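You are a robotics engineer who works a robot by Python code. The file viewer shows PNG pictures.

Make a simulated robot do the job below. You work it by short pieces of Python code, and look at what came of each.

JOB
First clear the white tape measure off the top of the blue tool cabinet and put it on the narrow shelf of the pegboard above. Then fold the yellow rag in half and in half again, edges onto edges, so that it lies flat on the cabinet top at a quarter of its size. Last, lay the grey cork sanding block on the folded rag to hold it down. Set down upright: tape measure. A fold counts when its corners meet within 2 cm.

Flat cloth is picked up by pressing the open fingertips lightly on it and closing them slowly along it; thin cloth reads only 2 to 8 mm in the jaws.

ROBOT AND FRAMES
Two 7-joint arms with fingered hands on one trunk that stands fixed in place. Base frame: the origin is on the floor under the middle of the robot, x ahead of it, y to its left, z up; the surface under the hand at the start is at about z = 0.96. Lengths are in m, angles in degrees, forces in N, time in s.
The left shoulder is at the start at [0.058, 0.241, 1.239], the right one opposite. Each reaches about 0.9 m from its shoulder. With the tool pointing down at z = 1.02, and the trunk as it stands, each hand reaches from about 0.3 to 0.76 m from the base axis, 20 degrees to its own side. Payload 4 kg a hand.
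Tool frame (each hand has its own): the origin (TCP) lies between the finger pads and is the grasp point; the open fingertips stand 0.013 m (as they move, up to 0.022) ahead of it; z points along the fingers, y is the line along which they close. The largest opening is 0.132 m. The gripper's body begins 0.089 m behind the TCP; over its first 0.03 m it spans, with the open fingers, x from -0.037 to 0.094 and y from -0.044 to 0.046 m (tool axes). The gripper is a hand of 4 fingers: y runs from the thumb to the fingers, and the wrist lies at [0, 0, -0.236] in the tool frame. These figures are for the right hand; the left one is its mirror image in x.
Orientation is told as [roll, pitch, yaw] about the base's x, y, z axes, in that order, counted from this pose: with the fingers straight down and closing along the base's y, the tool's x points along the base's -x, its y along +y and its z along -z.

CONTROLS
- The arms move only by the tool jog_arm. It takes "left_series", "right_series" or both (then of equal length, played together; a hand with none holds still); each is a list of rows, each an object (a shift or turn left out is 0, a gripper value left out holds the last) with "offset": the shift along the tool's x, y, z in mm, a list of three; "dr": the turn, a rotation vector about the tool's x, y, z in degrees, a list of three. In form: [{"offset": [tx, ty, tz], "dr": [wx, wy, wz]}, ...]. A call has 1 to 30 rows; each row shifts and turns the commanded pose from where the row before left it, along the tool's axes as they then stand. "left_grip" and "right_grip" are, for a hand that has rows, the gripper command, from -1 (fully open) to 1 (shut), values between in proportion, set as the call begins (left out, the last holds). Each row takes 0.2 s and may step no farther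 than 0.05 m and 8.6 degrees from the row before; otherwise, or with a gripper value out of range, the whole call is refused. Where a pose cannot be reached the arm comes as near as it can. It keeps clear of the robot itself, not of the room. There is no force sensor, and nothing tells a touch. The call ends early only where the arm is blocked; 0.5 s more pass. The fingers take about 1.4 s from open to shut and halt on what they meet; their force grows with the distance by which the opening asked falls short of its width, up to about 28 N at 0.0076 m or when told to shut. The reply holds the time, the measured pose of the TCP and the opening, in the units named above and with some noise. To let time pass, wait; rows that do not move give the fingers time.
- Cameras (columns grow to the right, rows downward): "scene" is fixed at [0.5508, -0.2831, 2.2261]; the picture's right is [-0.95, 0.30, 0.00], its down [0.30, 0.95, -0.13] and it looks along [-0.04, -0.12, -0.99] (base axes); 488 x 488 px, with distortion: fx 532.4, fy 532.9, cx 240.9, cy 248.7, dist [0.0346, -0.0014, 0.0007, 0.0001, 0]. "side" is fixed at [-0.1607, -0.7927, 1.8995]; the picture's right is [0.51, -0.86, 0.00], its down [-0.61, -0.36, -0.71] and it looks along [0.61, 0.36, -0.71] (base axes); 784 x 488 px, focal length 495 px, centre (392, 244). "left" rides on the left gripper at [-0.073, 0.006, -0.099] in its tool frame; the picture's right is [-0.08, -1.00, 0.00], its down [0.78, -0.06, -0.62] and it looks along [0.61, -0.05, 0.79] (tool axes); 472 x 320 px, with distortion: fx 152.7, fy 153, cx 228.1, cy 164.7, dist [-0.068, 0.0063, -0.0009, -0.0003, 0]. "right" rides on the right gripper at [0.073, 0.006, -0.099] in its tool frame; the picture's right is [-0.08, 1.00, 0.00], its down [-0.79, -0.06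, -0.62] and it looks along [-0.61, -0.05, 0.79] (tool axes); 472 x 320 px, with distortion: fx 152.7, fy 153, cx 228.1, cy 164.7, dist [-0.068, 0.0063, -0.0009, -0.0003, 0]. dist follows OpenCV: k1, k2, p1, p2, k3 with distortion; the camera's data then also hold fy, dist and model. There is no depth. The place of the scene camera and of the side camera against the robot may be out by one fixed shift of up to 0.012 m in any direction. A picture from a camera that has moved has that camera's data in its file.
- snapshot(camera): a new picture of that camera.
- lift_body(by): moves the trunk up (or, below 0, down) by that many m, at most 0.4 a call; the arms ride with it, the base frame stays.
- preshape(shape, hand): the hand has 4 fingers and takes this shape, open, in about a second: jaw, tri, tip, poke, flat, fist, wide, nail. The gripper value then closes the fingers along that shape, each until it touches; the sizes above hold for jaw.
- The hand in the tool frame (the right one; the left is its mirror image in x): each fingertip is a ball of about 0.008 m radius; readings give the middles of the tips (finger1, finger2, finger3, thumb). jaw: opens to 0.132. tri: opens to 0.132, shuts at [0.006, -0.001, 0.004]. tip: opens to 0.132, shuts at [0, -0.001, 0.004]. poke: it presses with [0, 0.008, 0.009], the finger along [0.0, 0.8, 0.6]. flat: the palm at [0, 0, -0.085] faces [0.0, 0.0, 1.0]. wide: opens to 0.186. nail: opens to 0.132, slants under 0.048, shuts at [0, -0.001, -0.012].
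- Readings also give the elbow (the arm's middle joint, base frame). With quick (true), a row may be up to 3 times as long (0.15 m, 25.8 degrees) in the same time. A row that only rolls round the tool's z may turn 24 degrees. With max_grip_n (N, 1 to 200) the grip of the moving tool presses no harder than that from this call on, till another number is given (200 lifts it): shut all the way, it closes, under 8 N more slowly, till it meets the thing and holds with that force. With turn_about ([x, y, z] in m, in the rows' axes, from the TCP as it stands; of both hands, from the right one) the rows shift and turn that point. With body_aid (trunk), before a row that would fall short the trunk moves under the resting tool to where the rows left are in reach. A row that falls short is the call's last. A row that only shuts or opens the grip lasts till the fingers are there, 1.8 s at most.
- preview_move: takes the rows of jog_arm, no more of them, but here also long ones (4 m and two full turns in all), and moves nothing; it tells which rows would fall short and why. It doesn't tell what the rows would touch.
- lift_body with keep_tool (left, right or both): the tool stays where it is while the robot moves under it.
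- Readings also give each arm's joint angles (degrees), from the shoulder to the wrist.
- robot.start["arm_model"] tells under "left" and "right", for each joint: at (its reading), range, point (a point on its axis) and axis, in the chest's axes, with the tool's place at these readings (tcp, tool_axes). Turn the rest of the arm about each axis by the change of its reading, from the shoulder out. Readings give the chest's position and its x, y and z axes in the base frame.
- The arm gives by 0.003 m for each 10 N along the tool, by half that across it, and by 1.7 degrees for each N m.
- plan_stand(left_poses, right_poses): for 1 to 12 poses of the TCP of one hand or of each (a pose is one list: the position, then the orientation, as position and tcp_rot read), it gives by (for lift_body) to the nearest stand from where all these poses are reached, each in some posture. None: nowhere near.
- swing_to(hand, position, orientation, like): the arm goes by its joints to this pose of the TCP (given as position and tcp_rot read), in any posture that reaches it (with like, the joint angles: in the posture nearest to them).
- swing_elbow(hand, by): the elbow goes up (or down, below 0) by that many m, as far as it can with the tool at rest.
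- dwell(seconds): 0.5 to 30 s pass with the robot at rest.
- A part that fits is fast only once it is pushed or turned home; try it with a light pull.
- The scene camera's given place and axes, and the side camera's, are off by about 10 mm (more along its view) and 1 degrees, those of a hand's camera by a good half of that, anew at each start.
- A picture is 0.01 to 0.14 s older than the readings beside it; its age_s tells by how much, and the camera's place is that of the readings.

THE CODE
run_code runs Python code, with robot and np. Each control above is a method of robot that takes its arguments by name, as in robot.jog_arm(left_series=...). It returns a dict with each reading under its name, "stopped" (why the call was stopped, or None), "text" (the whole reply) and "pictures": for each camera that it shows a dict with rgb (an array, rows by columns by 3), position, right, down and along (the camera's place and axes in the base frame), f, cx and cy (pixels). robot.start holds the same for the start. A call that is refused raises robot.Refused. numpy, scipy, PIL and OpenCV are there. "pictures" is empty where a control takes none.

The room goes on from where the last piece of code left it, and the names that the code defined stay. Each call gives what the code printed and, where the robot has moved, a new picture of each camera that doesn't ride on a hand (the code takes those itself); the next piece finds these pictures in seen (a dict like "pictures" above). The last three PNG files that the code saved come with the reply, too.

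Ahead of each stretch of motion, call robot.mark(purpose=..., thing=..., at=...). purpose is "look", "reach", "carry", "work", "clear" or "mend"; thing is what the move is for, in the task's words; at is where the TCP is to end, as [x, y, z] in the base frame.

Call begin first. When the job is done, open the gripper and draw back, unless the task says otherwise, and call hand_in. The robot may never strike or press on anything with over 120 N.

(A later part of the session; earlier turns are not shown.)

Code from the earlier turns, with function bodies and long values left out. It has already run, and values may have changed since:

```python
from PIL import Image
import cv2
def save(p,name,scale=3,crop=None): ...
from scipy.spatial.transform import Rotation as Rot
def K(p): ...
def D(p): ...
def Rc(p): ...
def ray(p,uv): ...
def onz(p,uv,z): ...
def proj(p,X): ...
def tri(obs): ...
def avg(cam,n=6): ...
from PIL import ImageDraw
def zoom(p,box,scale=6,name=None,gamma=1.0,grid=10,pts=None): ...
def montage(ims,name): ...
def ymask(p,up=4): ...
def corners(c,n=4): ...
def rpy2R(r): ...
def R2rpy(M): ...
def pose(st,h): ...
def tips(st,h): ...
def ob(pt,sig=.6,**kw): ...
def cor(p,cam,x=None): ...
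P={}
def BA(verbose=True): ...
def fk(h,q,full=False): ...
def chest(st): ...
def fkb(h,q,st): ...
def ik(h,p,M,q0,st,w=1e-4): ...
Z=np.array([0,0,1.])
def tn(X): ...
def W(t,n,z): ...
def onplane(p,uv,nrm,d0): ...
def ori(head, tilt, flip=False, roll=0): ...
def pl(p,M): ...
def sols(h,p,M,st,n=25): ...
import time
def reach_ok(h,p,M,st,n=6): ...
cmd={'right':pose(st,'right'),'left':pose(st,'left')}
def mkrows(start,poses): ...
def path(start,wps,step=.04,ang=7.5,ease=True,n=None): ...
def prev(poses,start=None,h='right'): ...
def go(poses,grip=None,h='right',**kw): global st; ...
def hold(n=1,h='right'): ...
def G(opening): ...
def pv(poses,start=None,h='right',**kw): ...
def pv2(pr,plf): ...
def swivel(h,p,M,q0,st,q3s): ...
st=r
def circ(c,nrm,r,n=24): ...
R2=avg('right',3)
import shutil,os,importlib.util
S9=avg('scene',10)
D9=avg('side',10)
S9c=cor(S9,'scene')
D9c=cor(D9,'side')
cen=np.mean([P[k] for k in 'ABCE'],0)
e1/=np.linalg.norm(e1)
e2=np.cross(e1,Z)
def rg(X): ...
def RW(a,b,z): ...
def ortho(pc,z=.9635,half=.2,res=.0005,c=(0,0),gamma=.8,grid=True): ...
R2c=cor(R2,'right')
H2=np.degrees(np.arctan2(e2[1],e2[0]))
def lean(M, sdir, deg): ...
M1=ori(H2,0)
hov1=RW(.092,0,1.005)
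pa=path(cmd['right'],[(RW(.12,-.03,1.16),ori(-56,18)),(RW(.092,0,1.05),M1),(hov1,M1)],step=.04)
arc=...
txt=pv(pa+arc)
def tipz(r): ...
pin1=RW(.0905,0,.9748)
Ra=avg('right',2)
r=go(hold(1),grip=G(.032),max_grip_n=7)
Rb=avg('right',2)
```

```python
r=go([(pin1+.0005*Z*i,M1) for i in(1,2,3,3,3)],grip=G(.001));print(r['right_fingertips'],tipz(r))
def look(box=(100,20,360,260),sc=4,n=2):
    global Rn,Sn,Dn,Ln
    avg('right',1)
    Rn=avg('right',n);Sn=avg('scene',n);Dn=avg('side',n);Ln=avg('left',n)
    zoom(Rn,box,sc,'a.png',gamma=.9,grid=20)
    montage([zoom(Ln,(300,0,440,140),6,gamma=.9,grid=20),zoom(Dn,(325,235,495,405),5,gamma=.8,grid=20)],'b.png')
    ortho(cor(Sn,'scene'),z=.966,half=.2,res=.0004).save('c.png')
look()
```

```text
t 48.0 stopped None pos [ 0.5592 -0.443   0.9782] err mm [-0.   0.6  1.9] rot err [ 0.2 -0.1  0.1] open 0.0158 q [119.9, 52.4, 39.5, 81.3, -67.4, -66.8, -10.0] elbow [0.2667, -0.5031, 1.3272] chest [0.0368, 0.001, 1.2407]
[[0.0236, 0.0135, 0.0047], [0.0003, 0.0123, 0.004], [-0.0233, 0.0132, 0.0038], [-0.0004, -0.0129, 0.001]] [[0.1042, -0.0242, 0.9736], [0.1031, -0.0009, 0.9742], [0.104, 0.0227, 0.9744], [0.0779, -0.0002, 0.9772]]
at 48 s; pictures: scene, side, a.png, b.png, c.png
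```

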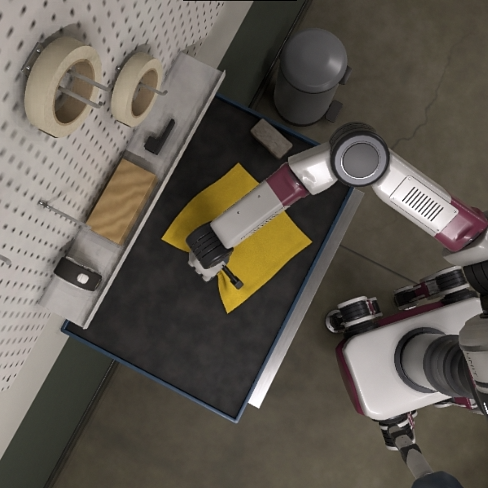

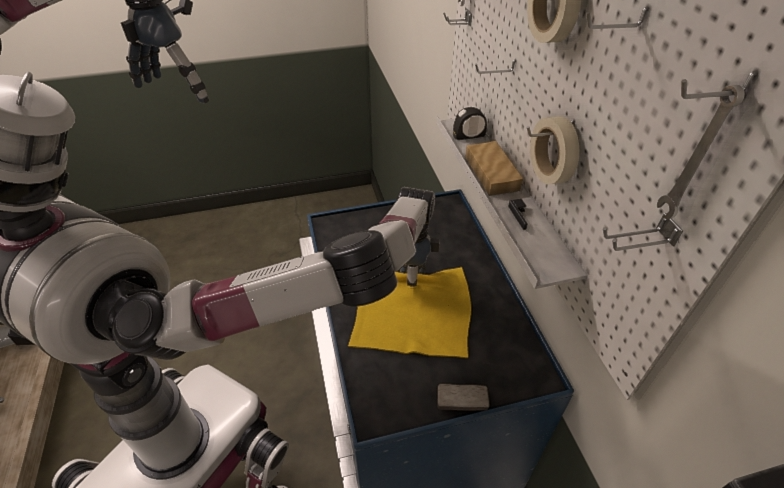

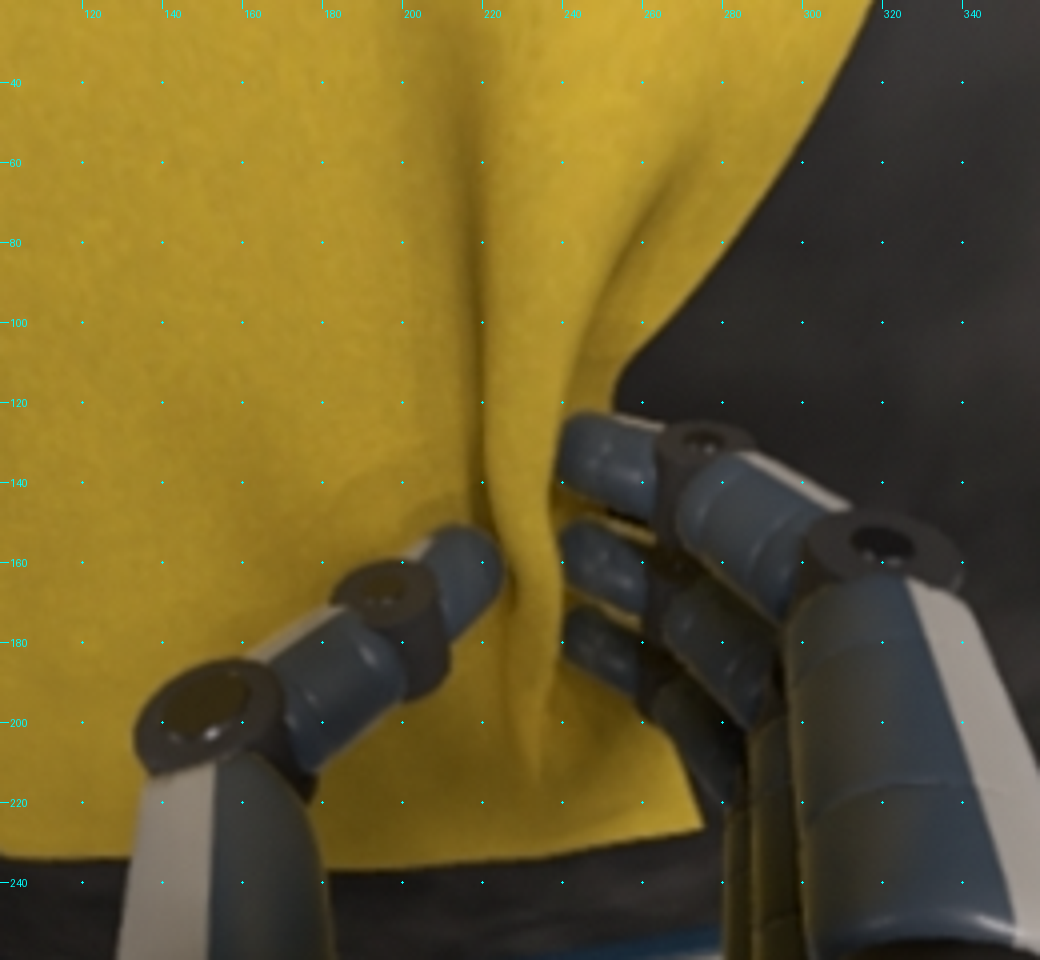

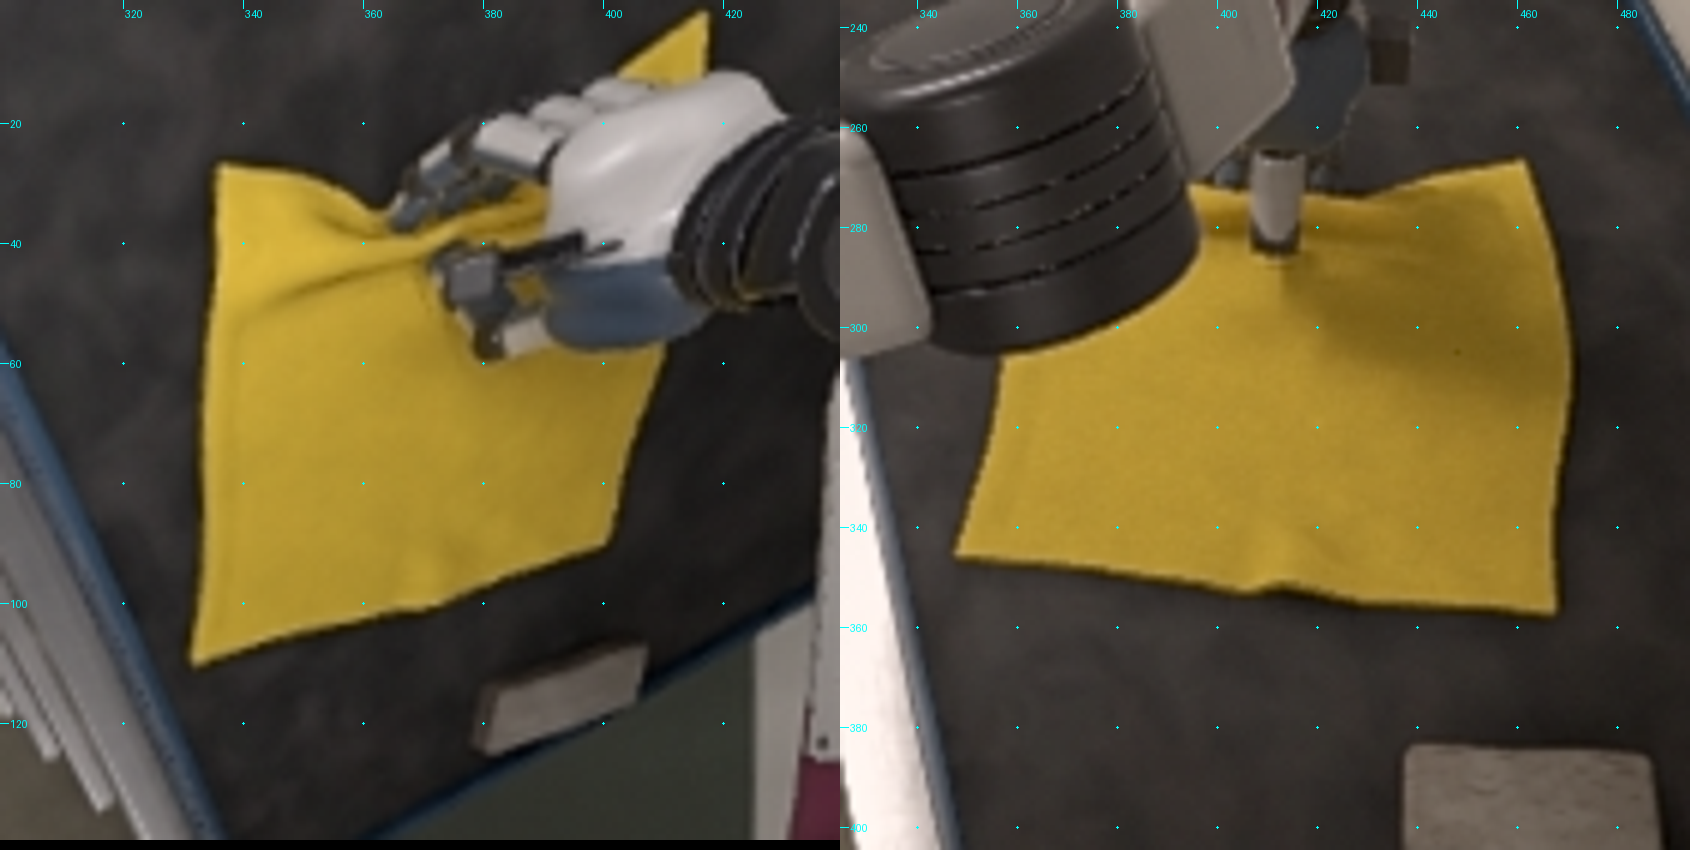

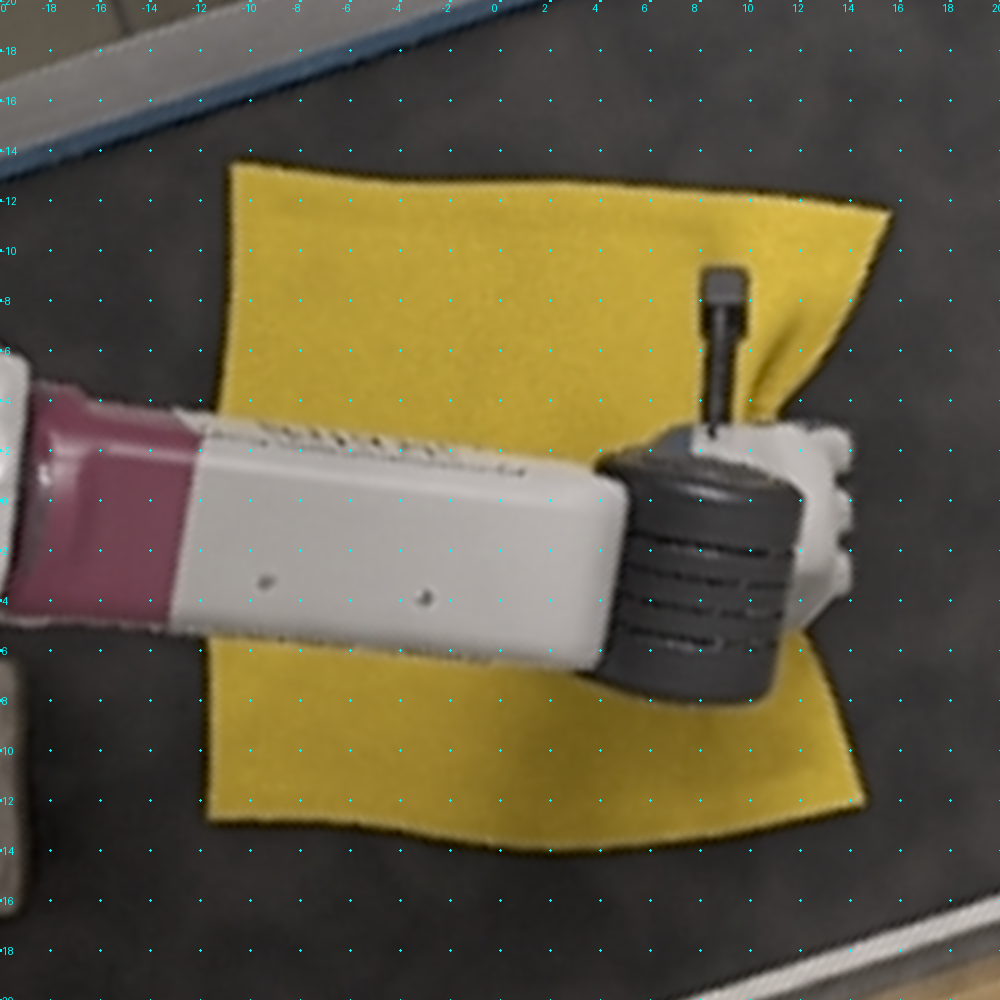

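```python
robot.mark(purpose='work',thing='yellow rag',at=[float(x) for x in RW(-.06,0,.99)])
pa=[(RW(.0905,0,.982),M1),(RW(.089,0,.994),lean(M1,-e1,4)),(RW(.084,0,1.008),lean(M1,-e1,11)),(RW(.077,0,1.021),lean(M1,-e1,19)),(RW(.068,0,1.033),lean(M1,-e1,27)),(RW(.058,0,1.042),lean(M1,-e1,35))]
print(pv(pa))
r=go(pa,max_grip_n=12);print(r['right_fingertips'],tipz(r))
look(box=(0,0,472,320),sc=3)
```

```text
every row is in reach
t 49.7 stopped None pos [ 0.5305 -0.4563  1.0437] err mm [0.4 1.8 1.7] rot err [-0.3 -0.4 -0.2] open 0.0067 q [139.8, 87.7, 40.3, 106.2, -83.0, -53.2, -10.8] elbow [0.0962, -0.5811, 1.2477] chest [0.0393, -0.0001, 1.2381]
[[0.0227, 0.0055, 0.003], [-0.0003, 0.013, 0.0052], [-0.0229, 0.0054, 0.0029], [0.0001, -0.0066, 0.0008]] [[0.0654, -0.0242, 1.0443], [0.0728, -0.0012, 1.0469], [0.0652, 0.0214, 1.0446], [0.0542, -0.0016, 1.0392]]
at 50 s; pictures: scene, side, a.png, b.png, c.png
```

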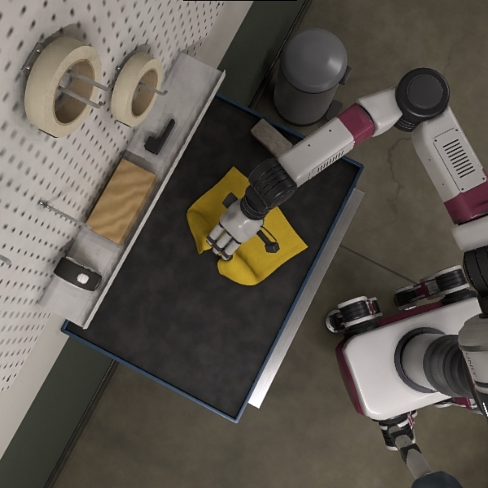

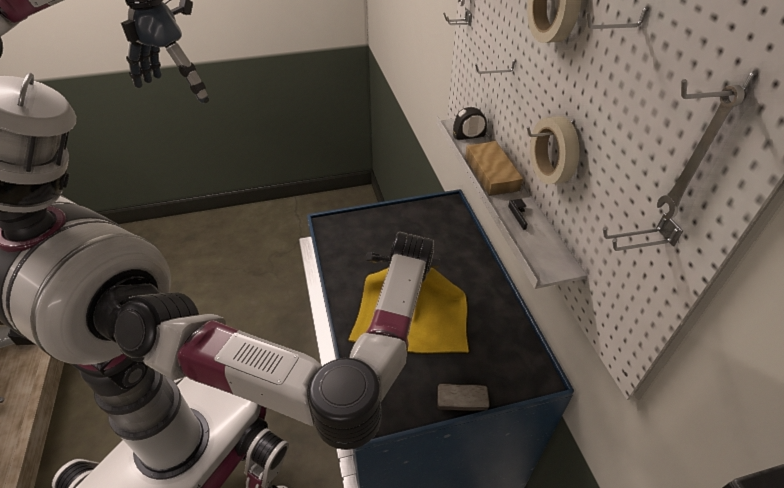

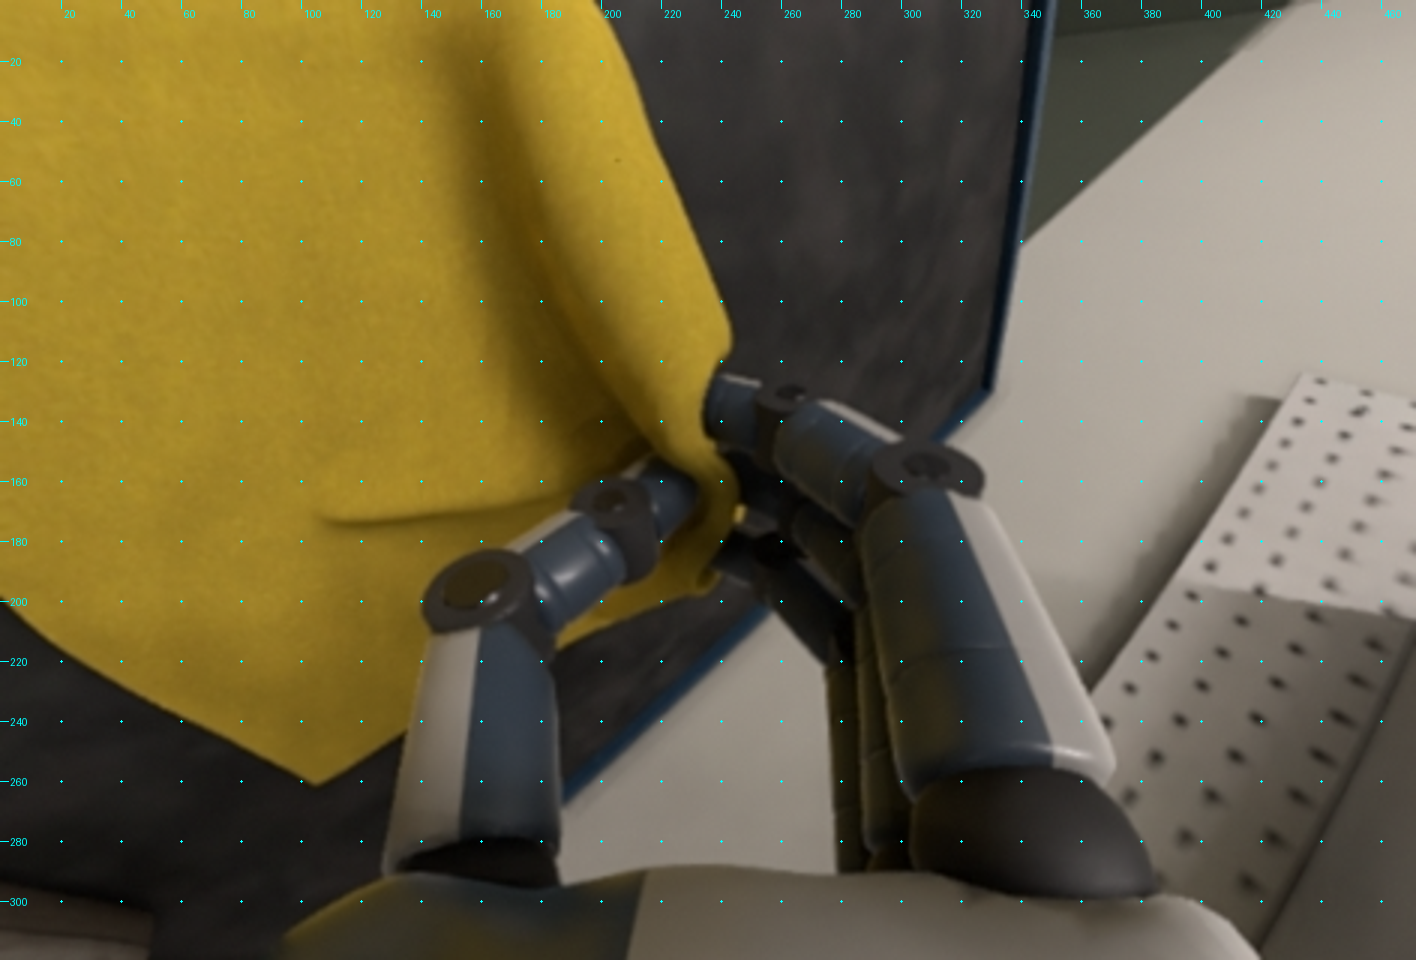

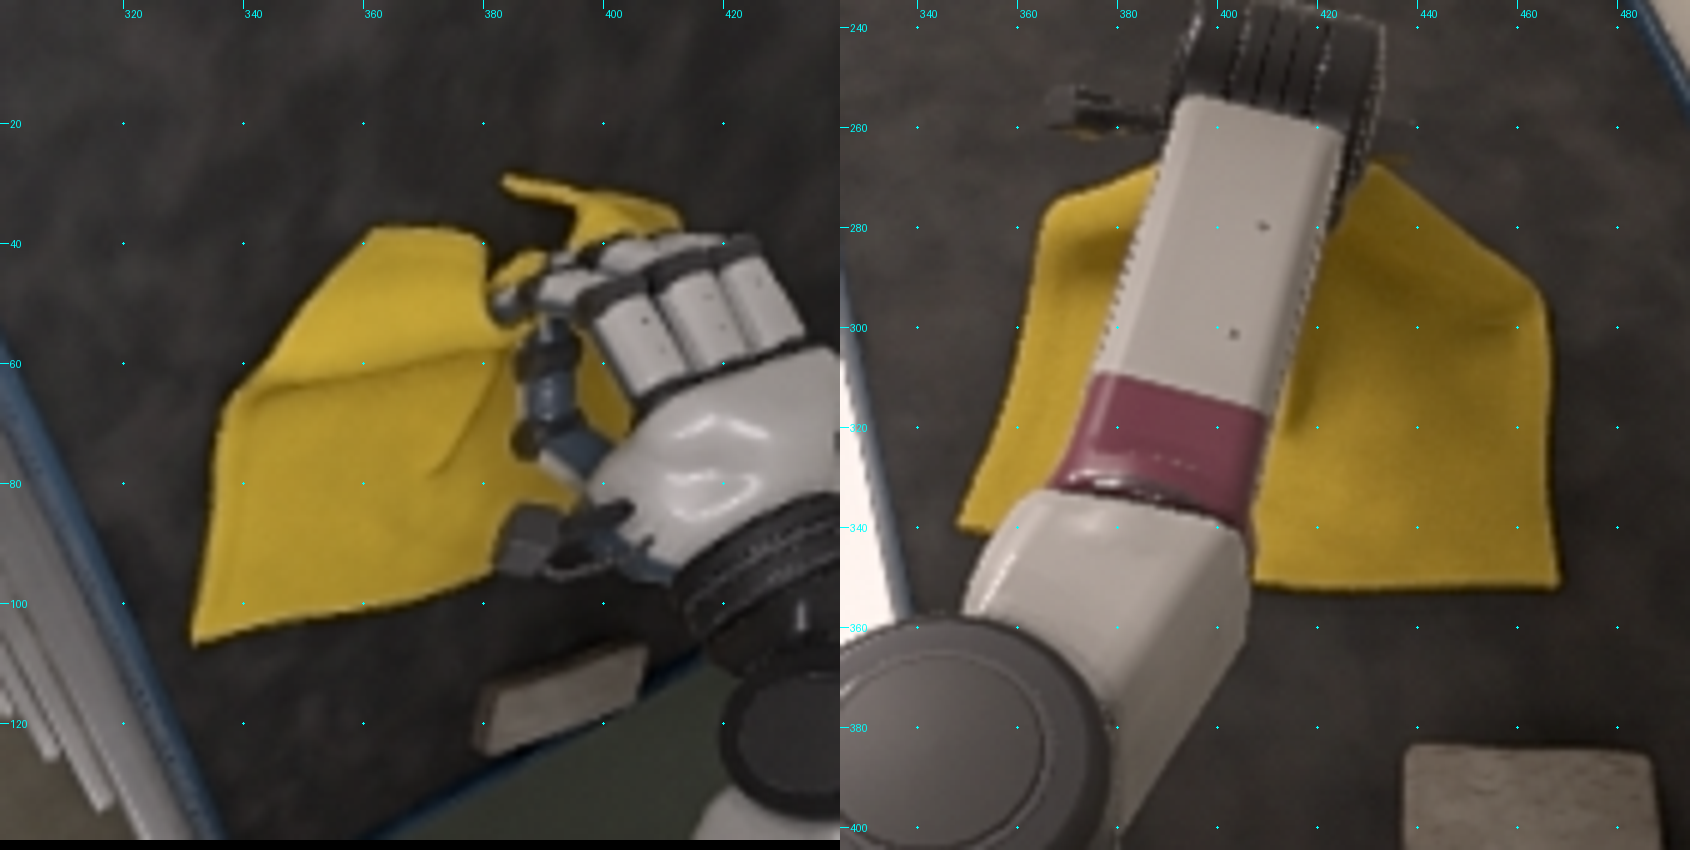

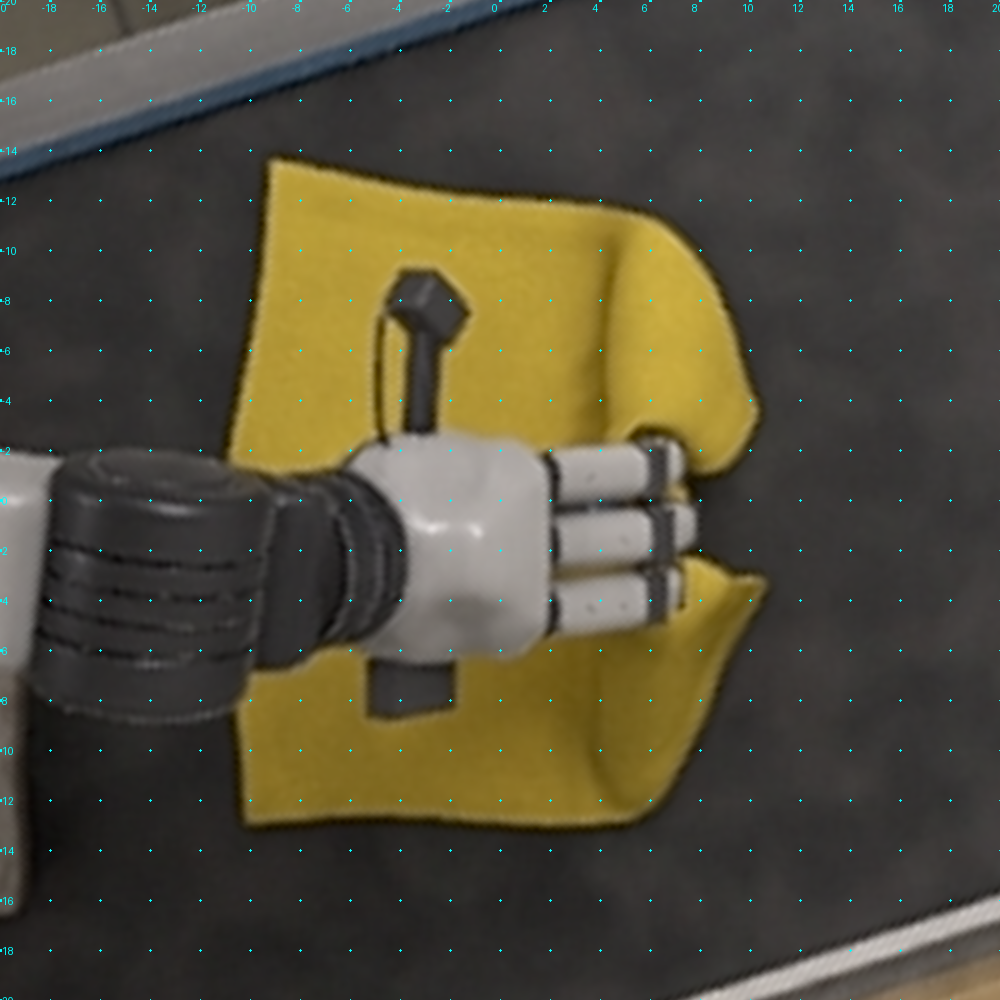

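```python
Rlift,Slift,Dlift,Llift=Rn,Sn,Dn,Ln
src=r'''
import numpy as np, scipy.sparse as sp
from scipy.spatial import cKDTree
from scipy.spatial.transform import Rotation as Rot
from PIL import Image, ImageDraw
class Cloth:
    def __init__(s,N=23,L=.266,Lg=.014,mut=.5,muc=.5,shear=.05,k=2e6,th=.004):
        s.N=N;s.L=L;h=s.h=L/(N-1);s.th=th;s.mut=mut;s.muc=muc;s.dt=3.3e-4
        a=np.linspace(-L/2,L/2,N);A,B=np.meshgrid(a,a,indexing='ij')
        s.uv=np.stack([A.ravel(),B.ravel()],1);s.x=np.c_[s.uv,np.full(N*N,th/2)];s.x[:,2]+=np.random.default_rng(0).uniform(0,1e-4,N*N);s.v=np.zeros_like(s.x)
        I=s.I=np.arange(N*N).reshape(N,N);n=N*N
        e=np.r_[np.c_[I[:-1].ravel(),I[1:].ravel()],np.c_[I[:,:-1].ravel(),I[:,1:].ravel()]];s.ns=len(e)
        d=np.r_[np.c_[I[:-1,:-1].ravel(),I[1:,1:].ravel()],np.c_[I[1:,:-1].ravel(),I[:-1,1:].ravel()]]
        e=np.r_[e,d];m=len(e)
        s.E=sp.csr_matrix((np.r_[np.ones(m),-np.ones(m)],(np.r_[np.arange(m),np.arange(m)],np.r_[e[:,1],e[:,0]])),(m,n));s.ET=s.E.T.tocsr()
        s.l0=np.r_[np.full(s.ns,h),np.full(m-s.ns,h*2**.5)];s.k=np.r_[np.full(s.ns,k),np.full(m-s.ns,k*shear)]
        s.lo=np.r_[np.full(s.ns,-1.),np.zeros(m-s.ns)]
        D2=sp.diags([1.,-2,1],[0,1,2],(N-2,N));D1=sp.diags([-1.,1],[0,1],(N-1,N));E=sp.eye(N)
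        a,b,c=sp.kron(D2,E),sp.kron(E,D2),sp.kron(D1,D1)
        s.K=((a.T@a+b.T@b+2*c.T@c)*9.81*Lg**3/h**4).tocsr()
        s.Ld=(s.ET[:,:s.ns]@s.E[:s.ns]*20+sp.eye(n)*4).tocsr()
        s.Q=np.c_[I[:-1,:-1].ravel(),I[1:,:-1].ravel(),I[:-1,1:].ravel(),I[1:,1:].ravel()]
        s.qc=s.uv[s.Q].mean(1);s.st=np.zeros((n,2));s.ss=np.zeros((2*n,3));s.it=0;s.J=None;s.att=None
    def cand(s):
        c=s.x[s.Q].mean(1);m=cKDTree(s.x).sparse_distance_matrix(cKDTree(c),s.h*.71+.0045,output_type='ndarray')
        i,j=m['i'],m['j'];ok=np.abs(s.uv[i]-s.qc[j]).max(1)>s.h*1.2;s.ci,s.cj=i[ok],j[ok]
    def contacts(s):
        i,j=s.ci,s.cj;s.J=None
        if len(i)==0: return
        X=s.x[s.Q];c=X.mean(1);u=(X[:,1]+X[:,3]-X[:,0]-X[:,2])/2;w=(X[:,2]+X[:,3]-X[:,0]-X[:,1])/2;tw=X[:,0]+X[:,3]-X[:,1]-X[:,2]
        r=s.x[i]-c[j];u=u[j];w=w[j];dot=lambda a,b:np.einsum('ij,ij->i',a,b)
        uu,ww,uw,ru,rw=dot(u,u),dot(w,w),dot(u,w),dot(r,u),dot(r,w);det=uu*ww-uw*uw+1e-14
        a=np.clip((ru*ww-rw*uw)/det,-.5,.5);b=np.clip((rw*uu-ru*uw)/det,-.5,.5)
        d=r-a[:,None]*u-b[:,None]*w-(a*b)[:,None]*tw[j];l=np.sqrt(dot(d,d))+1e-9
        ok=np.nonzero(l<s.th+.0012)[0]
        if len(ok)==0: s.ss[:]=0;return
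        G=s.x.reshape(s.N,s.N,3);nv=np.cross(np.gradient(G,axis=0),np.gradient(G,axis=1)).reshape(-1,3)
        key=2*i[ok]+(dot(nv[i[ok]],d[ok])>0);o=np.lexsort((l[ok],key));key=key[o];f=np.r_[True,key[1:]!=key[:-1]];o=ok[o[f]];s.key=key[f]
        a=a[o]+.5;b=b[o]+.5;m=len(o)
        W=np.c_[np.ones(m),-(1-a)*(1-b),-a*(1-b),-(1-a)*b,-a*b];C=np.c_[i[o],s.Q[j[o]]]
        s.J=sp.csr_matrix((W.ravel(),C.ravel(),np.arange(m+1)*5),(m,len(s.x)));s.JT=s.J.T;s.cn=d[o]/l[o,None]
        z=np.zeros_like(s.ss);z[s.key]=s.ss[s.key];s.ss=z
    def wts(s,uvs):
        R=np.zeros((len(uvs),len(s.x)))
        for r,(u,v) in enumerate(uvs):
            a=np.clip((u+s.L/2)/s.h,0,s.N-1-1e-6);b=np.clip((v+s.L/2)/s.h,0,s.N-1-1e-6);i,j=int(a),int(b);a-=i;b-=j
            R[r,s.I[i,j]]=(1-a)*(1-b);R[r,s.I[i+1,j]]=a*(1-b);R[r,s.I[i,j+1]]=(1-a)*b;R[r,s.I[i+1,j+1]]=a*b
        return R
    def step(s,tgt=None,sph=None):
        x,v,dt=s.x,s.v,s.dt
        if s.it%30==0: s.cand()
        if s.it%6==0: s.contacts()
        s.it+=1
        d=s.E@x;l=np.sqrt(np.einsum('ij,ij->i',d,d));f=-(s.ET@(d*(s.k*np.maximum(l-s.l0,s.lo)/l)[:,None]))-s.K@x-s.Ld@v
        f[:,2]-=9.81
        pen=s.th/2-x[:,2];fn=np.maximum(3e5*pen-300*v[:,2],0)*(pen>0);f[:,2]+=fn
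        s.st+=v[:,:2]*dt;t=1e5*s.st+200*v[:,:2];sc=np.minimum(1,s.mut*fn/(np.hypot(t[:,0],t[:,1])+1e-9))[:,None];f[:,:2]-=t*sc;s.st*=sc
        if s.J is not None:
            n=s.cn;r=s.J@x;w=s.J@v;vn=np.einsum('ij,ij->i',w,n);pen=s.th-np.einsum('ij,ij->i',r,n);fn=np.maximum(1.5e5*pen-120*vn,0)*(pen>0)
            w=w-vn[:,None]*n;q=s.ss[s.key]+w*dt;q-=n*np.einsum('ij,ij->i',q,n)[:,None];t=5e4*q+80*w;sc=np.minimum(1,s.muc*fn/(np.sqrt(np.einsum('ij,ij->i',t,t))+1e-9))[:,None]
            s.ss[s.key]=q*sc;f+=s.JT@(n*fn[:,None]-t*sc)
        if tgt is not None: f+=s.att.T@(6e5*(tgt-s.att@x)-100*(s.att@v))
        if sph is not None:
            if s.it%10==1 or getattr(s,'near',None) is None: s.near=np.nonzero(np.abs(x-sph.mean(0)).max(1)<.07)[0]
            d=x[s.near,None]-sph[None];l=np.sqrt((d*d).sum(2));f[s.near]+=(d*(np.maximum(.0105-l,0)*2e5/l)[...,None]).sum(1)
        v+=f*dt;x+=v*dt
    def run(s,T,fn=None):
        n=int(T/s.dt)
        for i in range(0,n,15):
            a=fn(i/n) if fn else (None,None);b=fn(min(1,(i+15)/n)) if fn else (None,None)
            for j in range(15):
                s.step(*[None if p is None else p+(q-p)*(j/15) for p,q in zip(a,b)])
    def corners(s): return s.x[[s.I[0,0],s.I[-1,0],s.I[-1,-1],s.I[0,-1]]].copy()
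def draw(x,N,view='top',size=360,half=.2,pts=None,txt=''):
    G=x.reshape(N,N,3)
    V={'top':np.array([[1,0,0],[0,1,0],[0,0,1.]]),'obl':np.array([[.8,-.6,0],[.3,.4,-.866],[.52,.69,.5]]),'side':np.array([[1,0,0],[0,0,-1],[0,1,0.]])}[view]
    im=Image.new('RGB',(size,size),(50,50,50));d=ImageDraw.Draw(im);sc=size/2/half
    if view=='top':
        for u in np.arange(-.2,.21,.05): d.line([size/2+u*sc,0,size/2+u*sc,size],fill=(75,75,75));d.line([0,size/2+u*sc,size,size/2+u*sc],fill=(75,75,75))
    q=np.stack([G[:-1,:-1],G[1:,:-1],G[1:,1:],G[:-1,1:]],2).reshape(-1,4,3);n=np.cross(q[:,2]-q[:,0],q[:,3]-q[:,1]);n/=np.linalg.norm(n,axis=1)[:,None]+1e-12
    p=q@V.T;c=n@V[2];li=np.abs(n@np.array([.3,.3,.9]))
    for i in np.argsort(p[:,:,2].mean(1)):
        col=np.array((240,200,40) if c[i]>0 else (90,170,240))*(.45+.55*li[i])
        d.polygon([(size/2+a*sc,size/2+b*sc) for a,b,_ in p[i]],fill=tuple(int(t) for t in col),outline=tuple(int(t*.8) for t in col))
    for nm,k in zip('ABCE',[G[0,0],G[-1,0],G[-1,-1],G[0,-1]]):
        a,b,_=V@k;d.text((size/2+a*sc-3,size/2+b*sc-5),nm,fill='red')
    if pts is not None:
        for k in pts:
            a,b,_=V@k;d.ellipse([size/2+a*sc-3,size/2+b*sc-3,size/2+a*sc+3,size/2+b*sc+3],fill='white')
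    d.text((3,3),txt,fill='white');return im
def sheet(rows,name):
    w=rows[0][0].width;m=Image.new('RGB',(w*max(len(r) for r in rows),w*len(rows)))
    for i,r in enumerate(rows):
        for j,im in enumerate(r): m.paste(im,(j*w,i*w))
    m.save(name)
Z=np.array([0,0,1.])
class Hand:
    # c: closing direction (thumb->fingers). p: middle between tip centres. R: turn since the pinch
    def __init__(h,cl,p,c,three=True):
        h.cl=cl;h.p=np.array(p,float);c=np.array([c[0],c[1],0.]);h.c=c/np.linalg.norm(c);h.s=np.cross(Z,h.c);h.R=Rot.identity();h.three=three;h.loc=None
    def tips(h,g): return np.array([-g/2*h.c,g/2*h.c]+([g/2*h.c+.023*h.s,g/2*h.c-.023*h.s] if h.three else []))
    def sph(h,g):
        t=h.tips(g);o=np.sign(t@h.c)[:,None]*h.c;return np.vstack([t+k*(.007*o+.008*Z) for k in range(4)])
    def under(h,q,layers):
        cl=h.cl;a=np.linspace(-cl.L/2,cl.L/2,(cl.N-1)*4+1)
        from scipy.ndimage import zoom
        G=cl.x.reshape(cl.N,cl.N,3);F=np.stack([zoom(G[...,k],len(a)/cl.N,order=1) for k in range(3)],-1).reshape(-1,3);U=np.stack(np.meshgrid(a,a,indexing='ij'),-1).reshape(-1,2)
        d=np.hypot(*(F[:,:2]-q[:2]).T);out=[];ok=d<.005
        while ok.any() and len(out)<layers:
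            i=np.nonzero(ok)[0];i=i[np.argmax(F[i,2]-3*d[i])];out.append(U[i]);ok&=np.hypot(*(U-U[i]).T)>.025
        return out
    def pinch(h,g0,g1=.026,T=.7,layers=1,shift=(0,0,0)):
        cl=h.cl;t0=h.tips(g0)+h.p;uv=[];own=[]
        for i,q in enumerate(t0):
            for u in h.under(q,layers): uv.append(u);own.append(i)
        cl.att=cl.wts(uv);a0=cl.att@cl.x;zt=np.zeros(len(t0))
        for i in range(len(t0)): k=[o==i for o in own];zt[i]=a0[k,2].max() if any(k) else 0
        cnt=np.array([own[:j].count(o) for j,o in enumerate(own)]);tot=np.array([own.count(o) for o in own]);a1=a0.copy();a1[:,2]=cl.th*(tot-cnt-.5)
        h.p[2]=cl.th*(tot.max())+.008;ph=h.p.copy();sh=np.array(shift,float)
        cl.run(.15,lambda u:(a0+(a1-a0)*u,None))
        cl.run(T,lambda u:(a1+(h.tips(g0+(g1-g0)*u)-h.tips(g0))[own]+sh*u,h.sph(g0+(g1-g0)*u)+ph+sh*u))
        h.p=ph+sh;h.g=g1;r=cl.x-h.p
        i=np.nonzero((np.abs(r@h.s)<.0075)&(np.abs(r@h.c)<.011)&(np.abs(r[:,2])<.0075))[0]
        cl.att=np.eye(len(cl.x))[i];h.loc=r[i];h.held=i
    def move(h,wps,T,g=None):
        from scipy.interpolate import PchipInterpolator as Pc
        ps=np.array([h.p]+[w[0] for w in wps]);rv=np.array([h.R.as_rotvec()]+[w[1] for w in wps]);d=np.r_[0,np.cumsum(np.linalg.norm(np.diff(ps,axis=0),axis=1)+.02*np.linalg.norm(np.diff(rv,axis=0),axis=1)+1e-6)]
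        f=Pc(d/d[-1],np.c_[ps,rv]);g0=h.g;g1=g or g0
        def fn(u):
            w=f(u*u*(3-2*u)*.5+.5*u);R=Rot.from_rotvec(w[3:]);return (None if h.loc is None else R.apply(h.loc)+w[:3],R.apply(h.sph(g0+(g1-g0)*u))+w[:3])
        h.cl.run(T,fn);h.p=ps[-1];h.R=Rot.from_rotvec(rv[-1]);h.g=g1
    def release(h,g=.05,away=(0,0,.05),T=.5):
        h.loc=None;rv=h.R.as_rotvec();h.move([(h.p+.008*Z,rv)],.3,g=g);h.move([(h.p+np.array(away),rv)],T);h.cl.run(.6)
def ln(sd,deg,yaw=0):
    sd=np.array([sd[0],sd[1],0.]);return (Rot.from_rotvec(np.cross(Z,sd/np.linalg.norm(sd))*np.radians(deg))*Rot.from_rotvec(Z*np.radians(yaw))).as_rotvec()
'''
open('cloth.py','w').write(src)
import subprocess,sys,pickle
def runjobs(code,args,wait=280):
    open('job.py','w').write("import os\nos.environ['OMP_NUM_THREADS']=os.environ['OPENBLAS_NUM_THREADS']='1'\nimport sys,pickle,time,copy\nfrom cloth import *\n"+code+"\nif __name__=='__main__':\n    from multiprocessing import Pool\n    a=pickle.load(open('args.pk','rb'))\n    with Pool(2) as p: r=p.map(job,a,1)\n    pickle.dump(r,open('res.pk','wb'))\n")
    pickle.dump(args,open('args.pk','wb'))
    if os.path.exists('res.pk'): os.remove('res.pk')
    global proc
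    proc=subprocess.Popen([sys.executable,'job.py'],stdout=open('log.txt','w'),stderr=subprocess.STDOUT);return getres(wait)
def getres(wait=280):
    t=time.time()
    try: proc.wait(wait)
    except subprocess.TimeoutExpired: print('still running');return None
    print('took',round(time.time()-t),open('log.txt').read()[-1500:]);return pickle.load(open('res.pk','rb'))
sys.path.insert(0,'.');import cloth
code='''
def job(kw):
    cl=Cloth(**kw);cl.x[:,0]-=.004;h=Hand(cl,(.090,0,0),(1,0));h.pinch(.067);out=[cl.x.copy()]
    h.move([((.089,0,.028),ln((-1,0),4)),((.079,0,.055),ln((-1,0),19)),((.062,0,.081),ln((-1,0),35))],1.2);h.move([(h.p,h.R.as_rotvec())],.4);out.append(cl.x.copy())
    return out,len(h.held)
'''
args=[dict(Lg=.014),dict(Lg=.022)]
res=runjobs(code,args,50)
cloth.sheet([[cloth.draw(o[0],23,txt=str(a)),cloth.draw(o[1],23),cloth.draw(o[1],23,'obl'),cloth.draw(o[1],23,'side')] for a,(o,n) in zip(args,res)],'s.png');print([n for o,n in res])
```

```text
took 7 
[2, 2]
at 50 s; pictures: s.png
```

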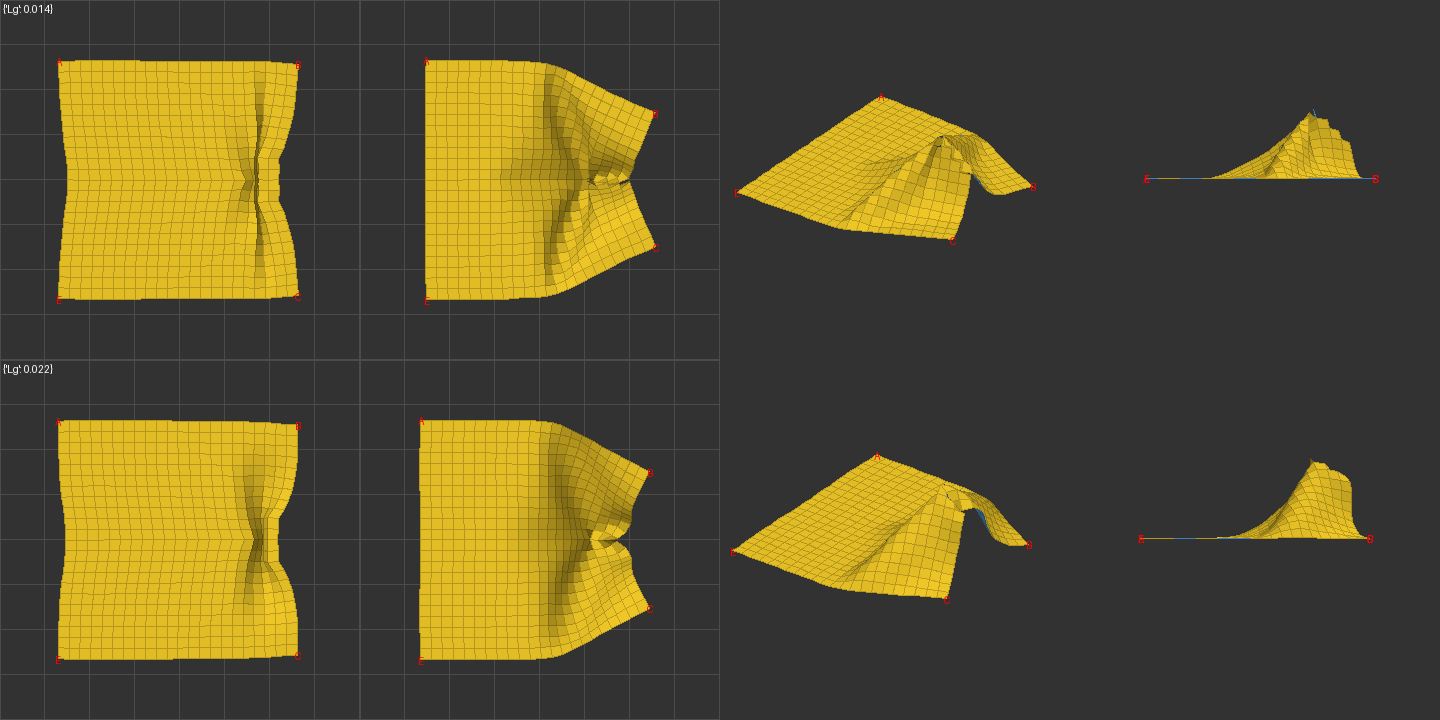

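```python
Sl=avg('scene',8);Ll=avg('left',8);Dl=avg('side',6)
montage([zoom(Sl,(175,190,275,295),9,gamma=.9),zoom(Ll,(330,15,420,85),11,gamma=.9)],'a.png')
args=[dict(Lg=l,shear=s_,mut=m,k=2.4e6) for l in(.012,.02,.028) for s_,m in((.8,.3),(.8,.7))]
res=runjobs(code,args,100)
cloth.sheet([[cloth.draw(o[0],23,txt=str(a),size=300) for a,(o,n) in zip(args,res)],[cloth.draw(o[1],23,size=300) for a,(o,n) in zip(args,res)],[cloth.draw(o[1],23,'obl',size=300) for a,(o,n) in zip(args,res)]],'s.png');print([n for o,n in res])
```

```text
took 15 
[3, 1, 3, 2, 4, 3]
at 50 s; pictures: a.png, s.png
```

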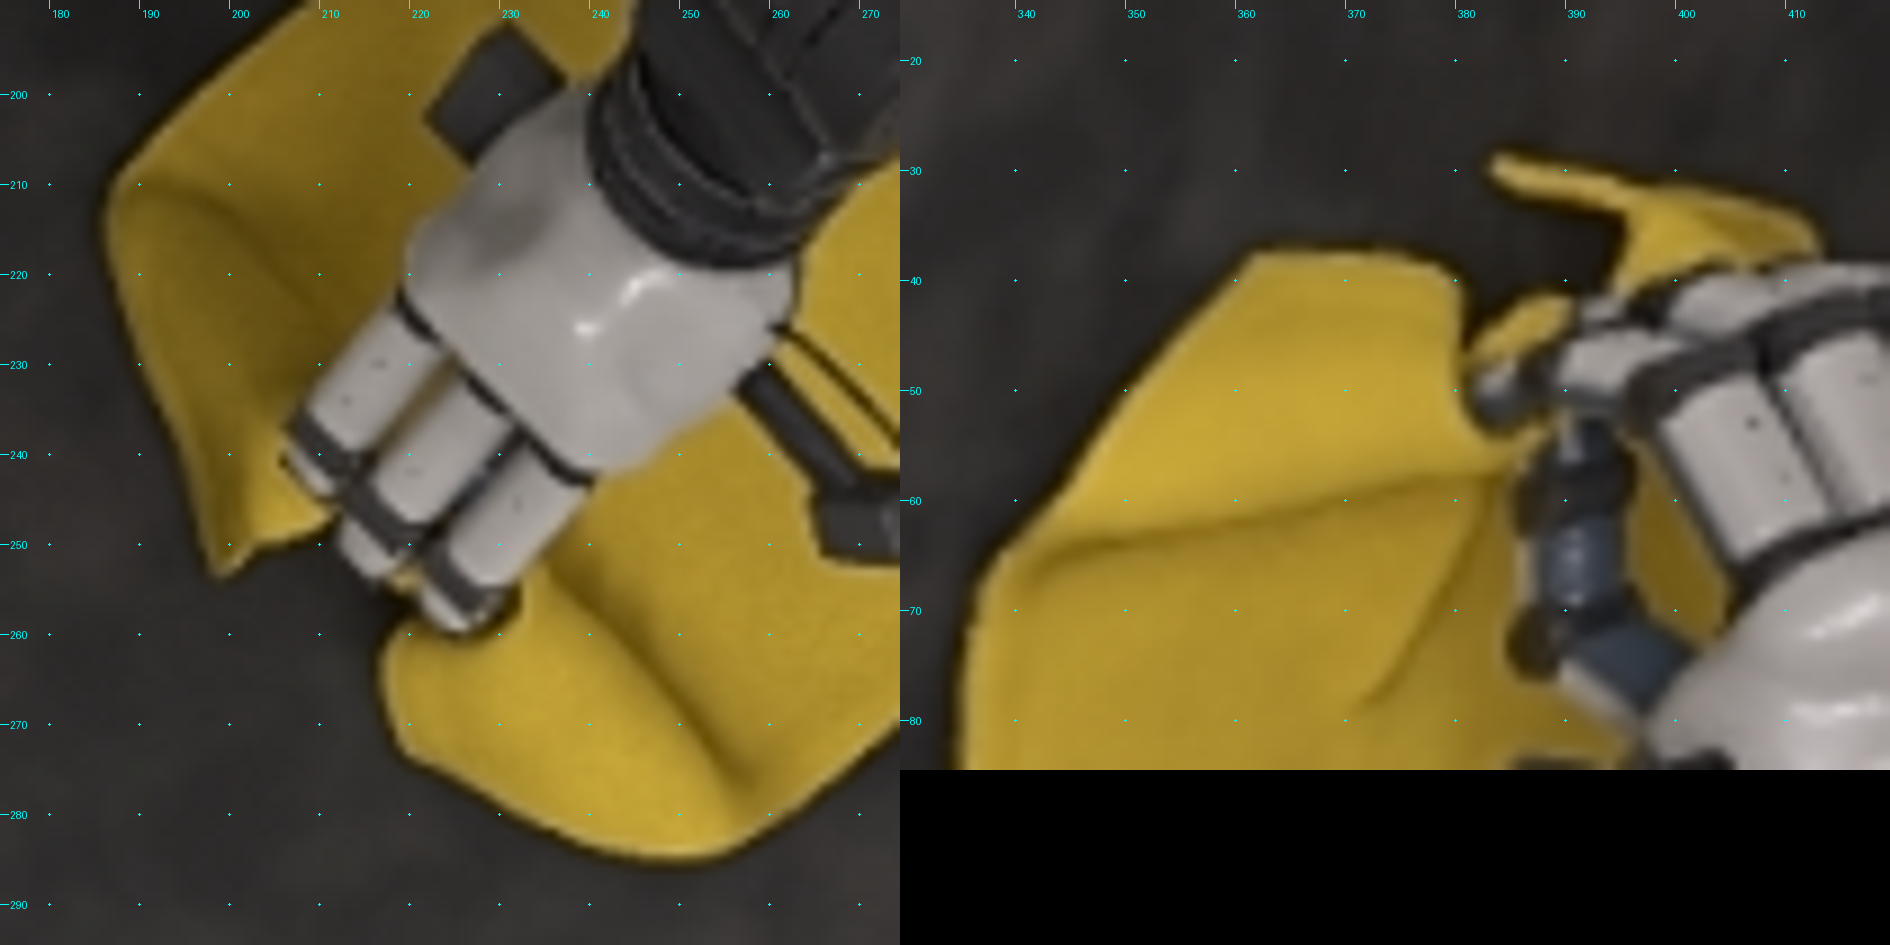

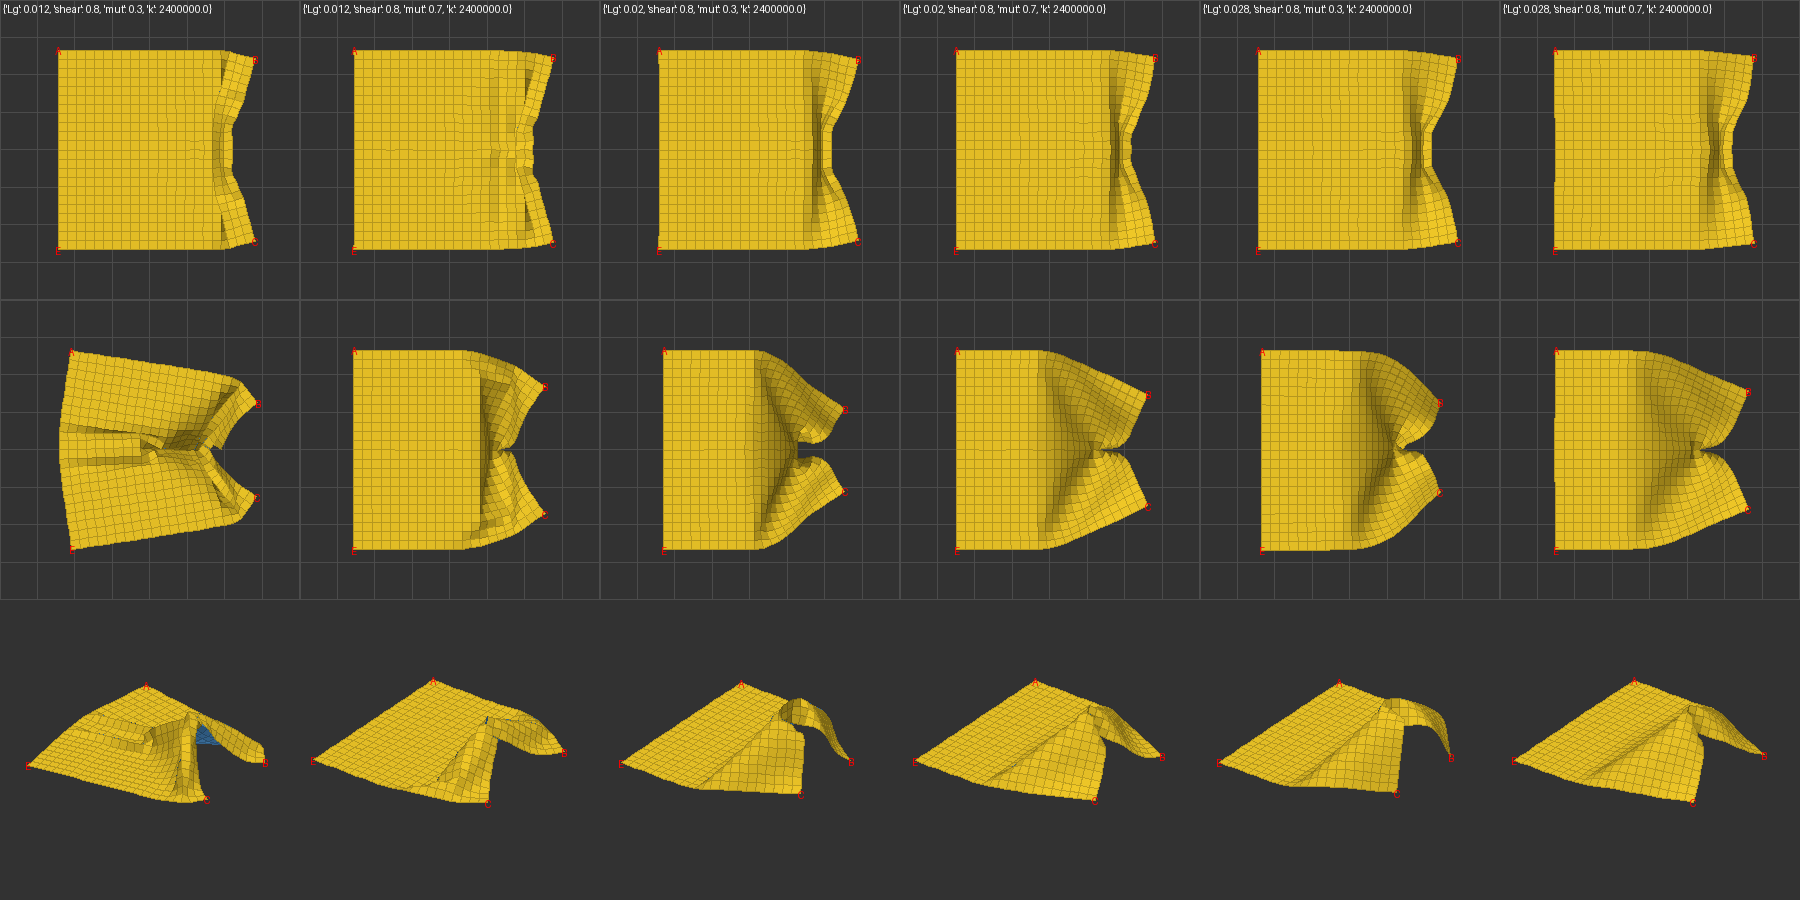

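```python
Slc=cor(Sl,'scene');Llc=cor(Ll,'left')
for n,(a,b) in dict(C=((198.8,253.2),(383.3,29.5)),B=((219.8,273.8),(361.8,37.7)),A=((307.6,246),(331.8,106.5))).items():
    X,e=tri([(Slc,a),(Llc,b)]);print(n,rg(X).round(4),e)
s2=open('cloth.py').read().replace("(np.abs(r@h.s)<.0075)&(np.abs(r@h.c)<.011)&(np.abs(r[:,2])<.0075)","(np.abs(r@h.s)<h.wide)&(np.abs(r@h.c)<.012)&(np.abs(r[:,2]-.002)<.0085)").replace("h.loc=None\n    def tips","h.loc=None;h.wide=.026 if three else .008\n    def tips")
open('cloth.py','w').write(s2)
args=[dict(Lg=l,shear=s_,mut=m,k=2.4e6) for l in(.018,.024,.032) for s_,m in((.3,.15),(.3,.3))]
res=runjobs(code,args,100)
cloth.sheet([[cloth.draw(o[0],23,txt=str(a),size=300) for a,(o,n) in zip(args,res)],[cloth.draw(o[1],23,size=300) for a,(o,n) in zip(args,res)],[cloth.draw(o[1],23,'obl',size=300) for a,(o,n) in zip(args,res)]],'s.png');print([(n,o[1][-1].round(3),o[0][-1].round(3)) for o,n in res])
```

```text
C [0.1048 0.0337 0.96  ] [[0.1, -0.1], [0.0, -0.2]]
B [ 0.1037 -0.0369  0.9647] [[0.0, -0.0], [0.0, -0.0]]
A [-0.0917 -0.1348  0.9646] [[-0.3, 0.1], [-0.1, 0.2]]
took 14 
[(10, array([0.125, 0.049, 0.002]), array([0.144, 0.123, 0.002])), (10, array([0.123, 0.05 , 0.002]), array([0.143, 0.123, 0.002])), (15, array([0.115, 0.05 , 0.003]), array([0.145, 0.122, 0.002])), (15, array([0.115, 0.052, 0.008]), array([0.143, 0.123, 0.002])), (20, array([0.132, 0.097, 0.057]), array([0.144, 0.122, 0.002])), (19, array([0.13 , 0.096, 0.053]), array([0.142, 0.123, 0.002]))]
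at 50 s; pictures: s.png
```

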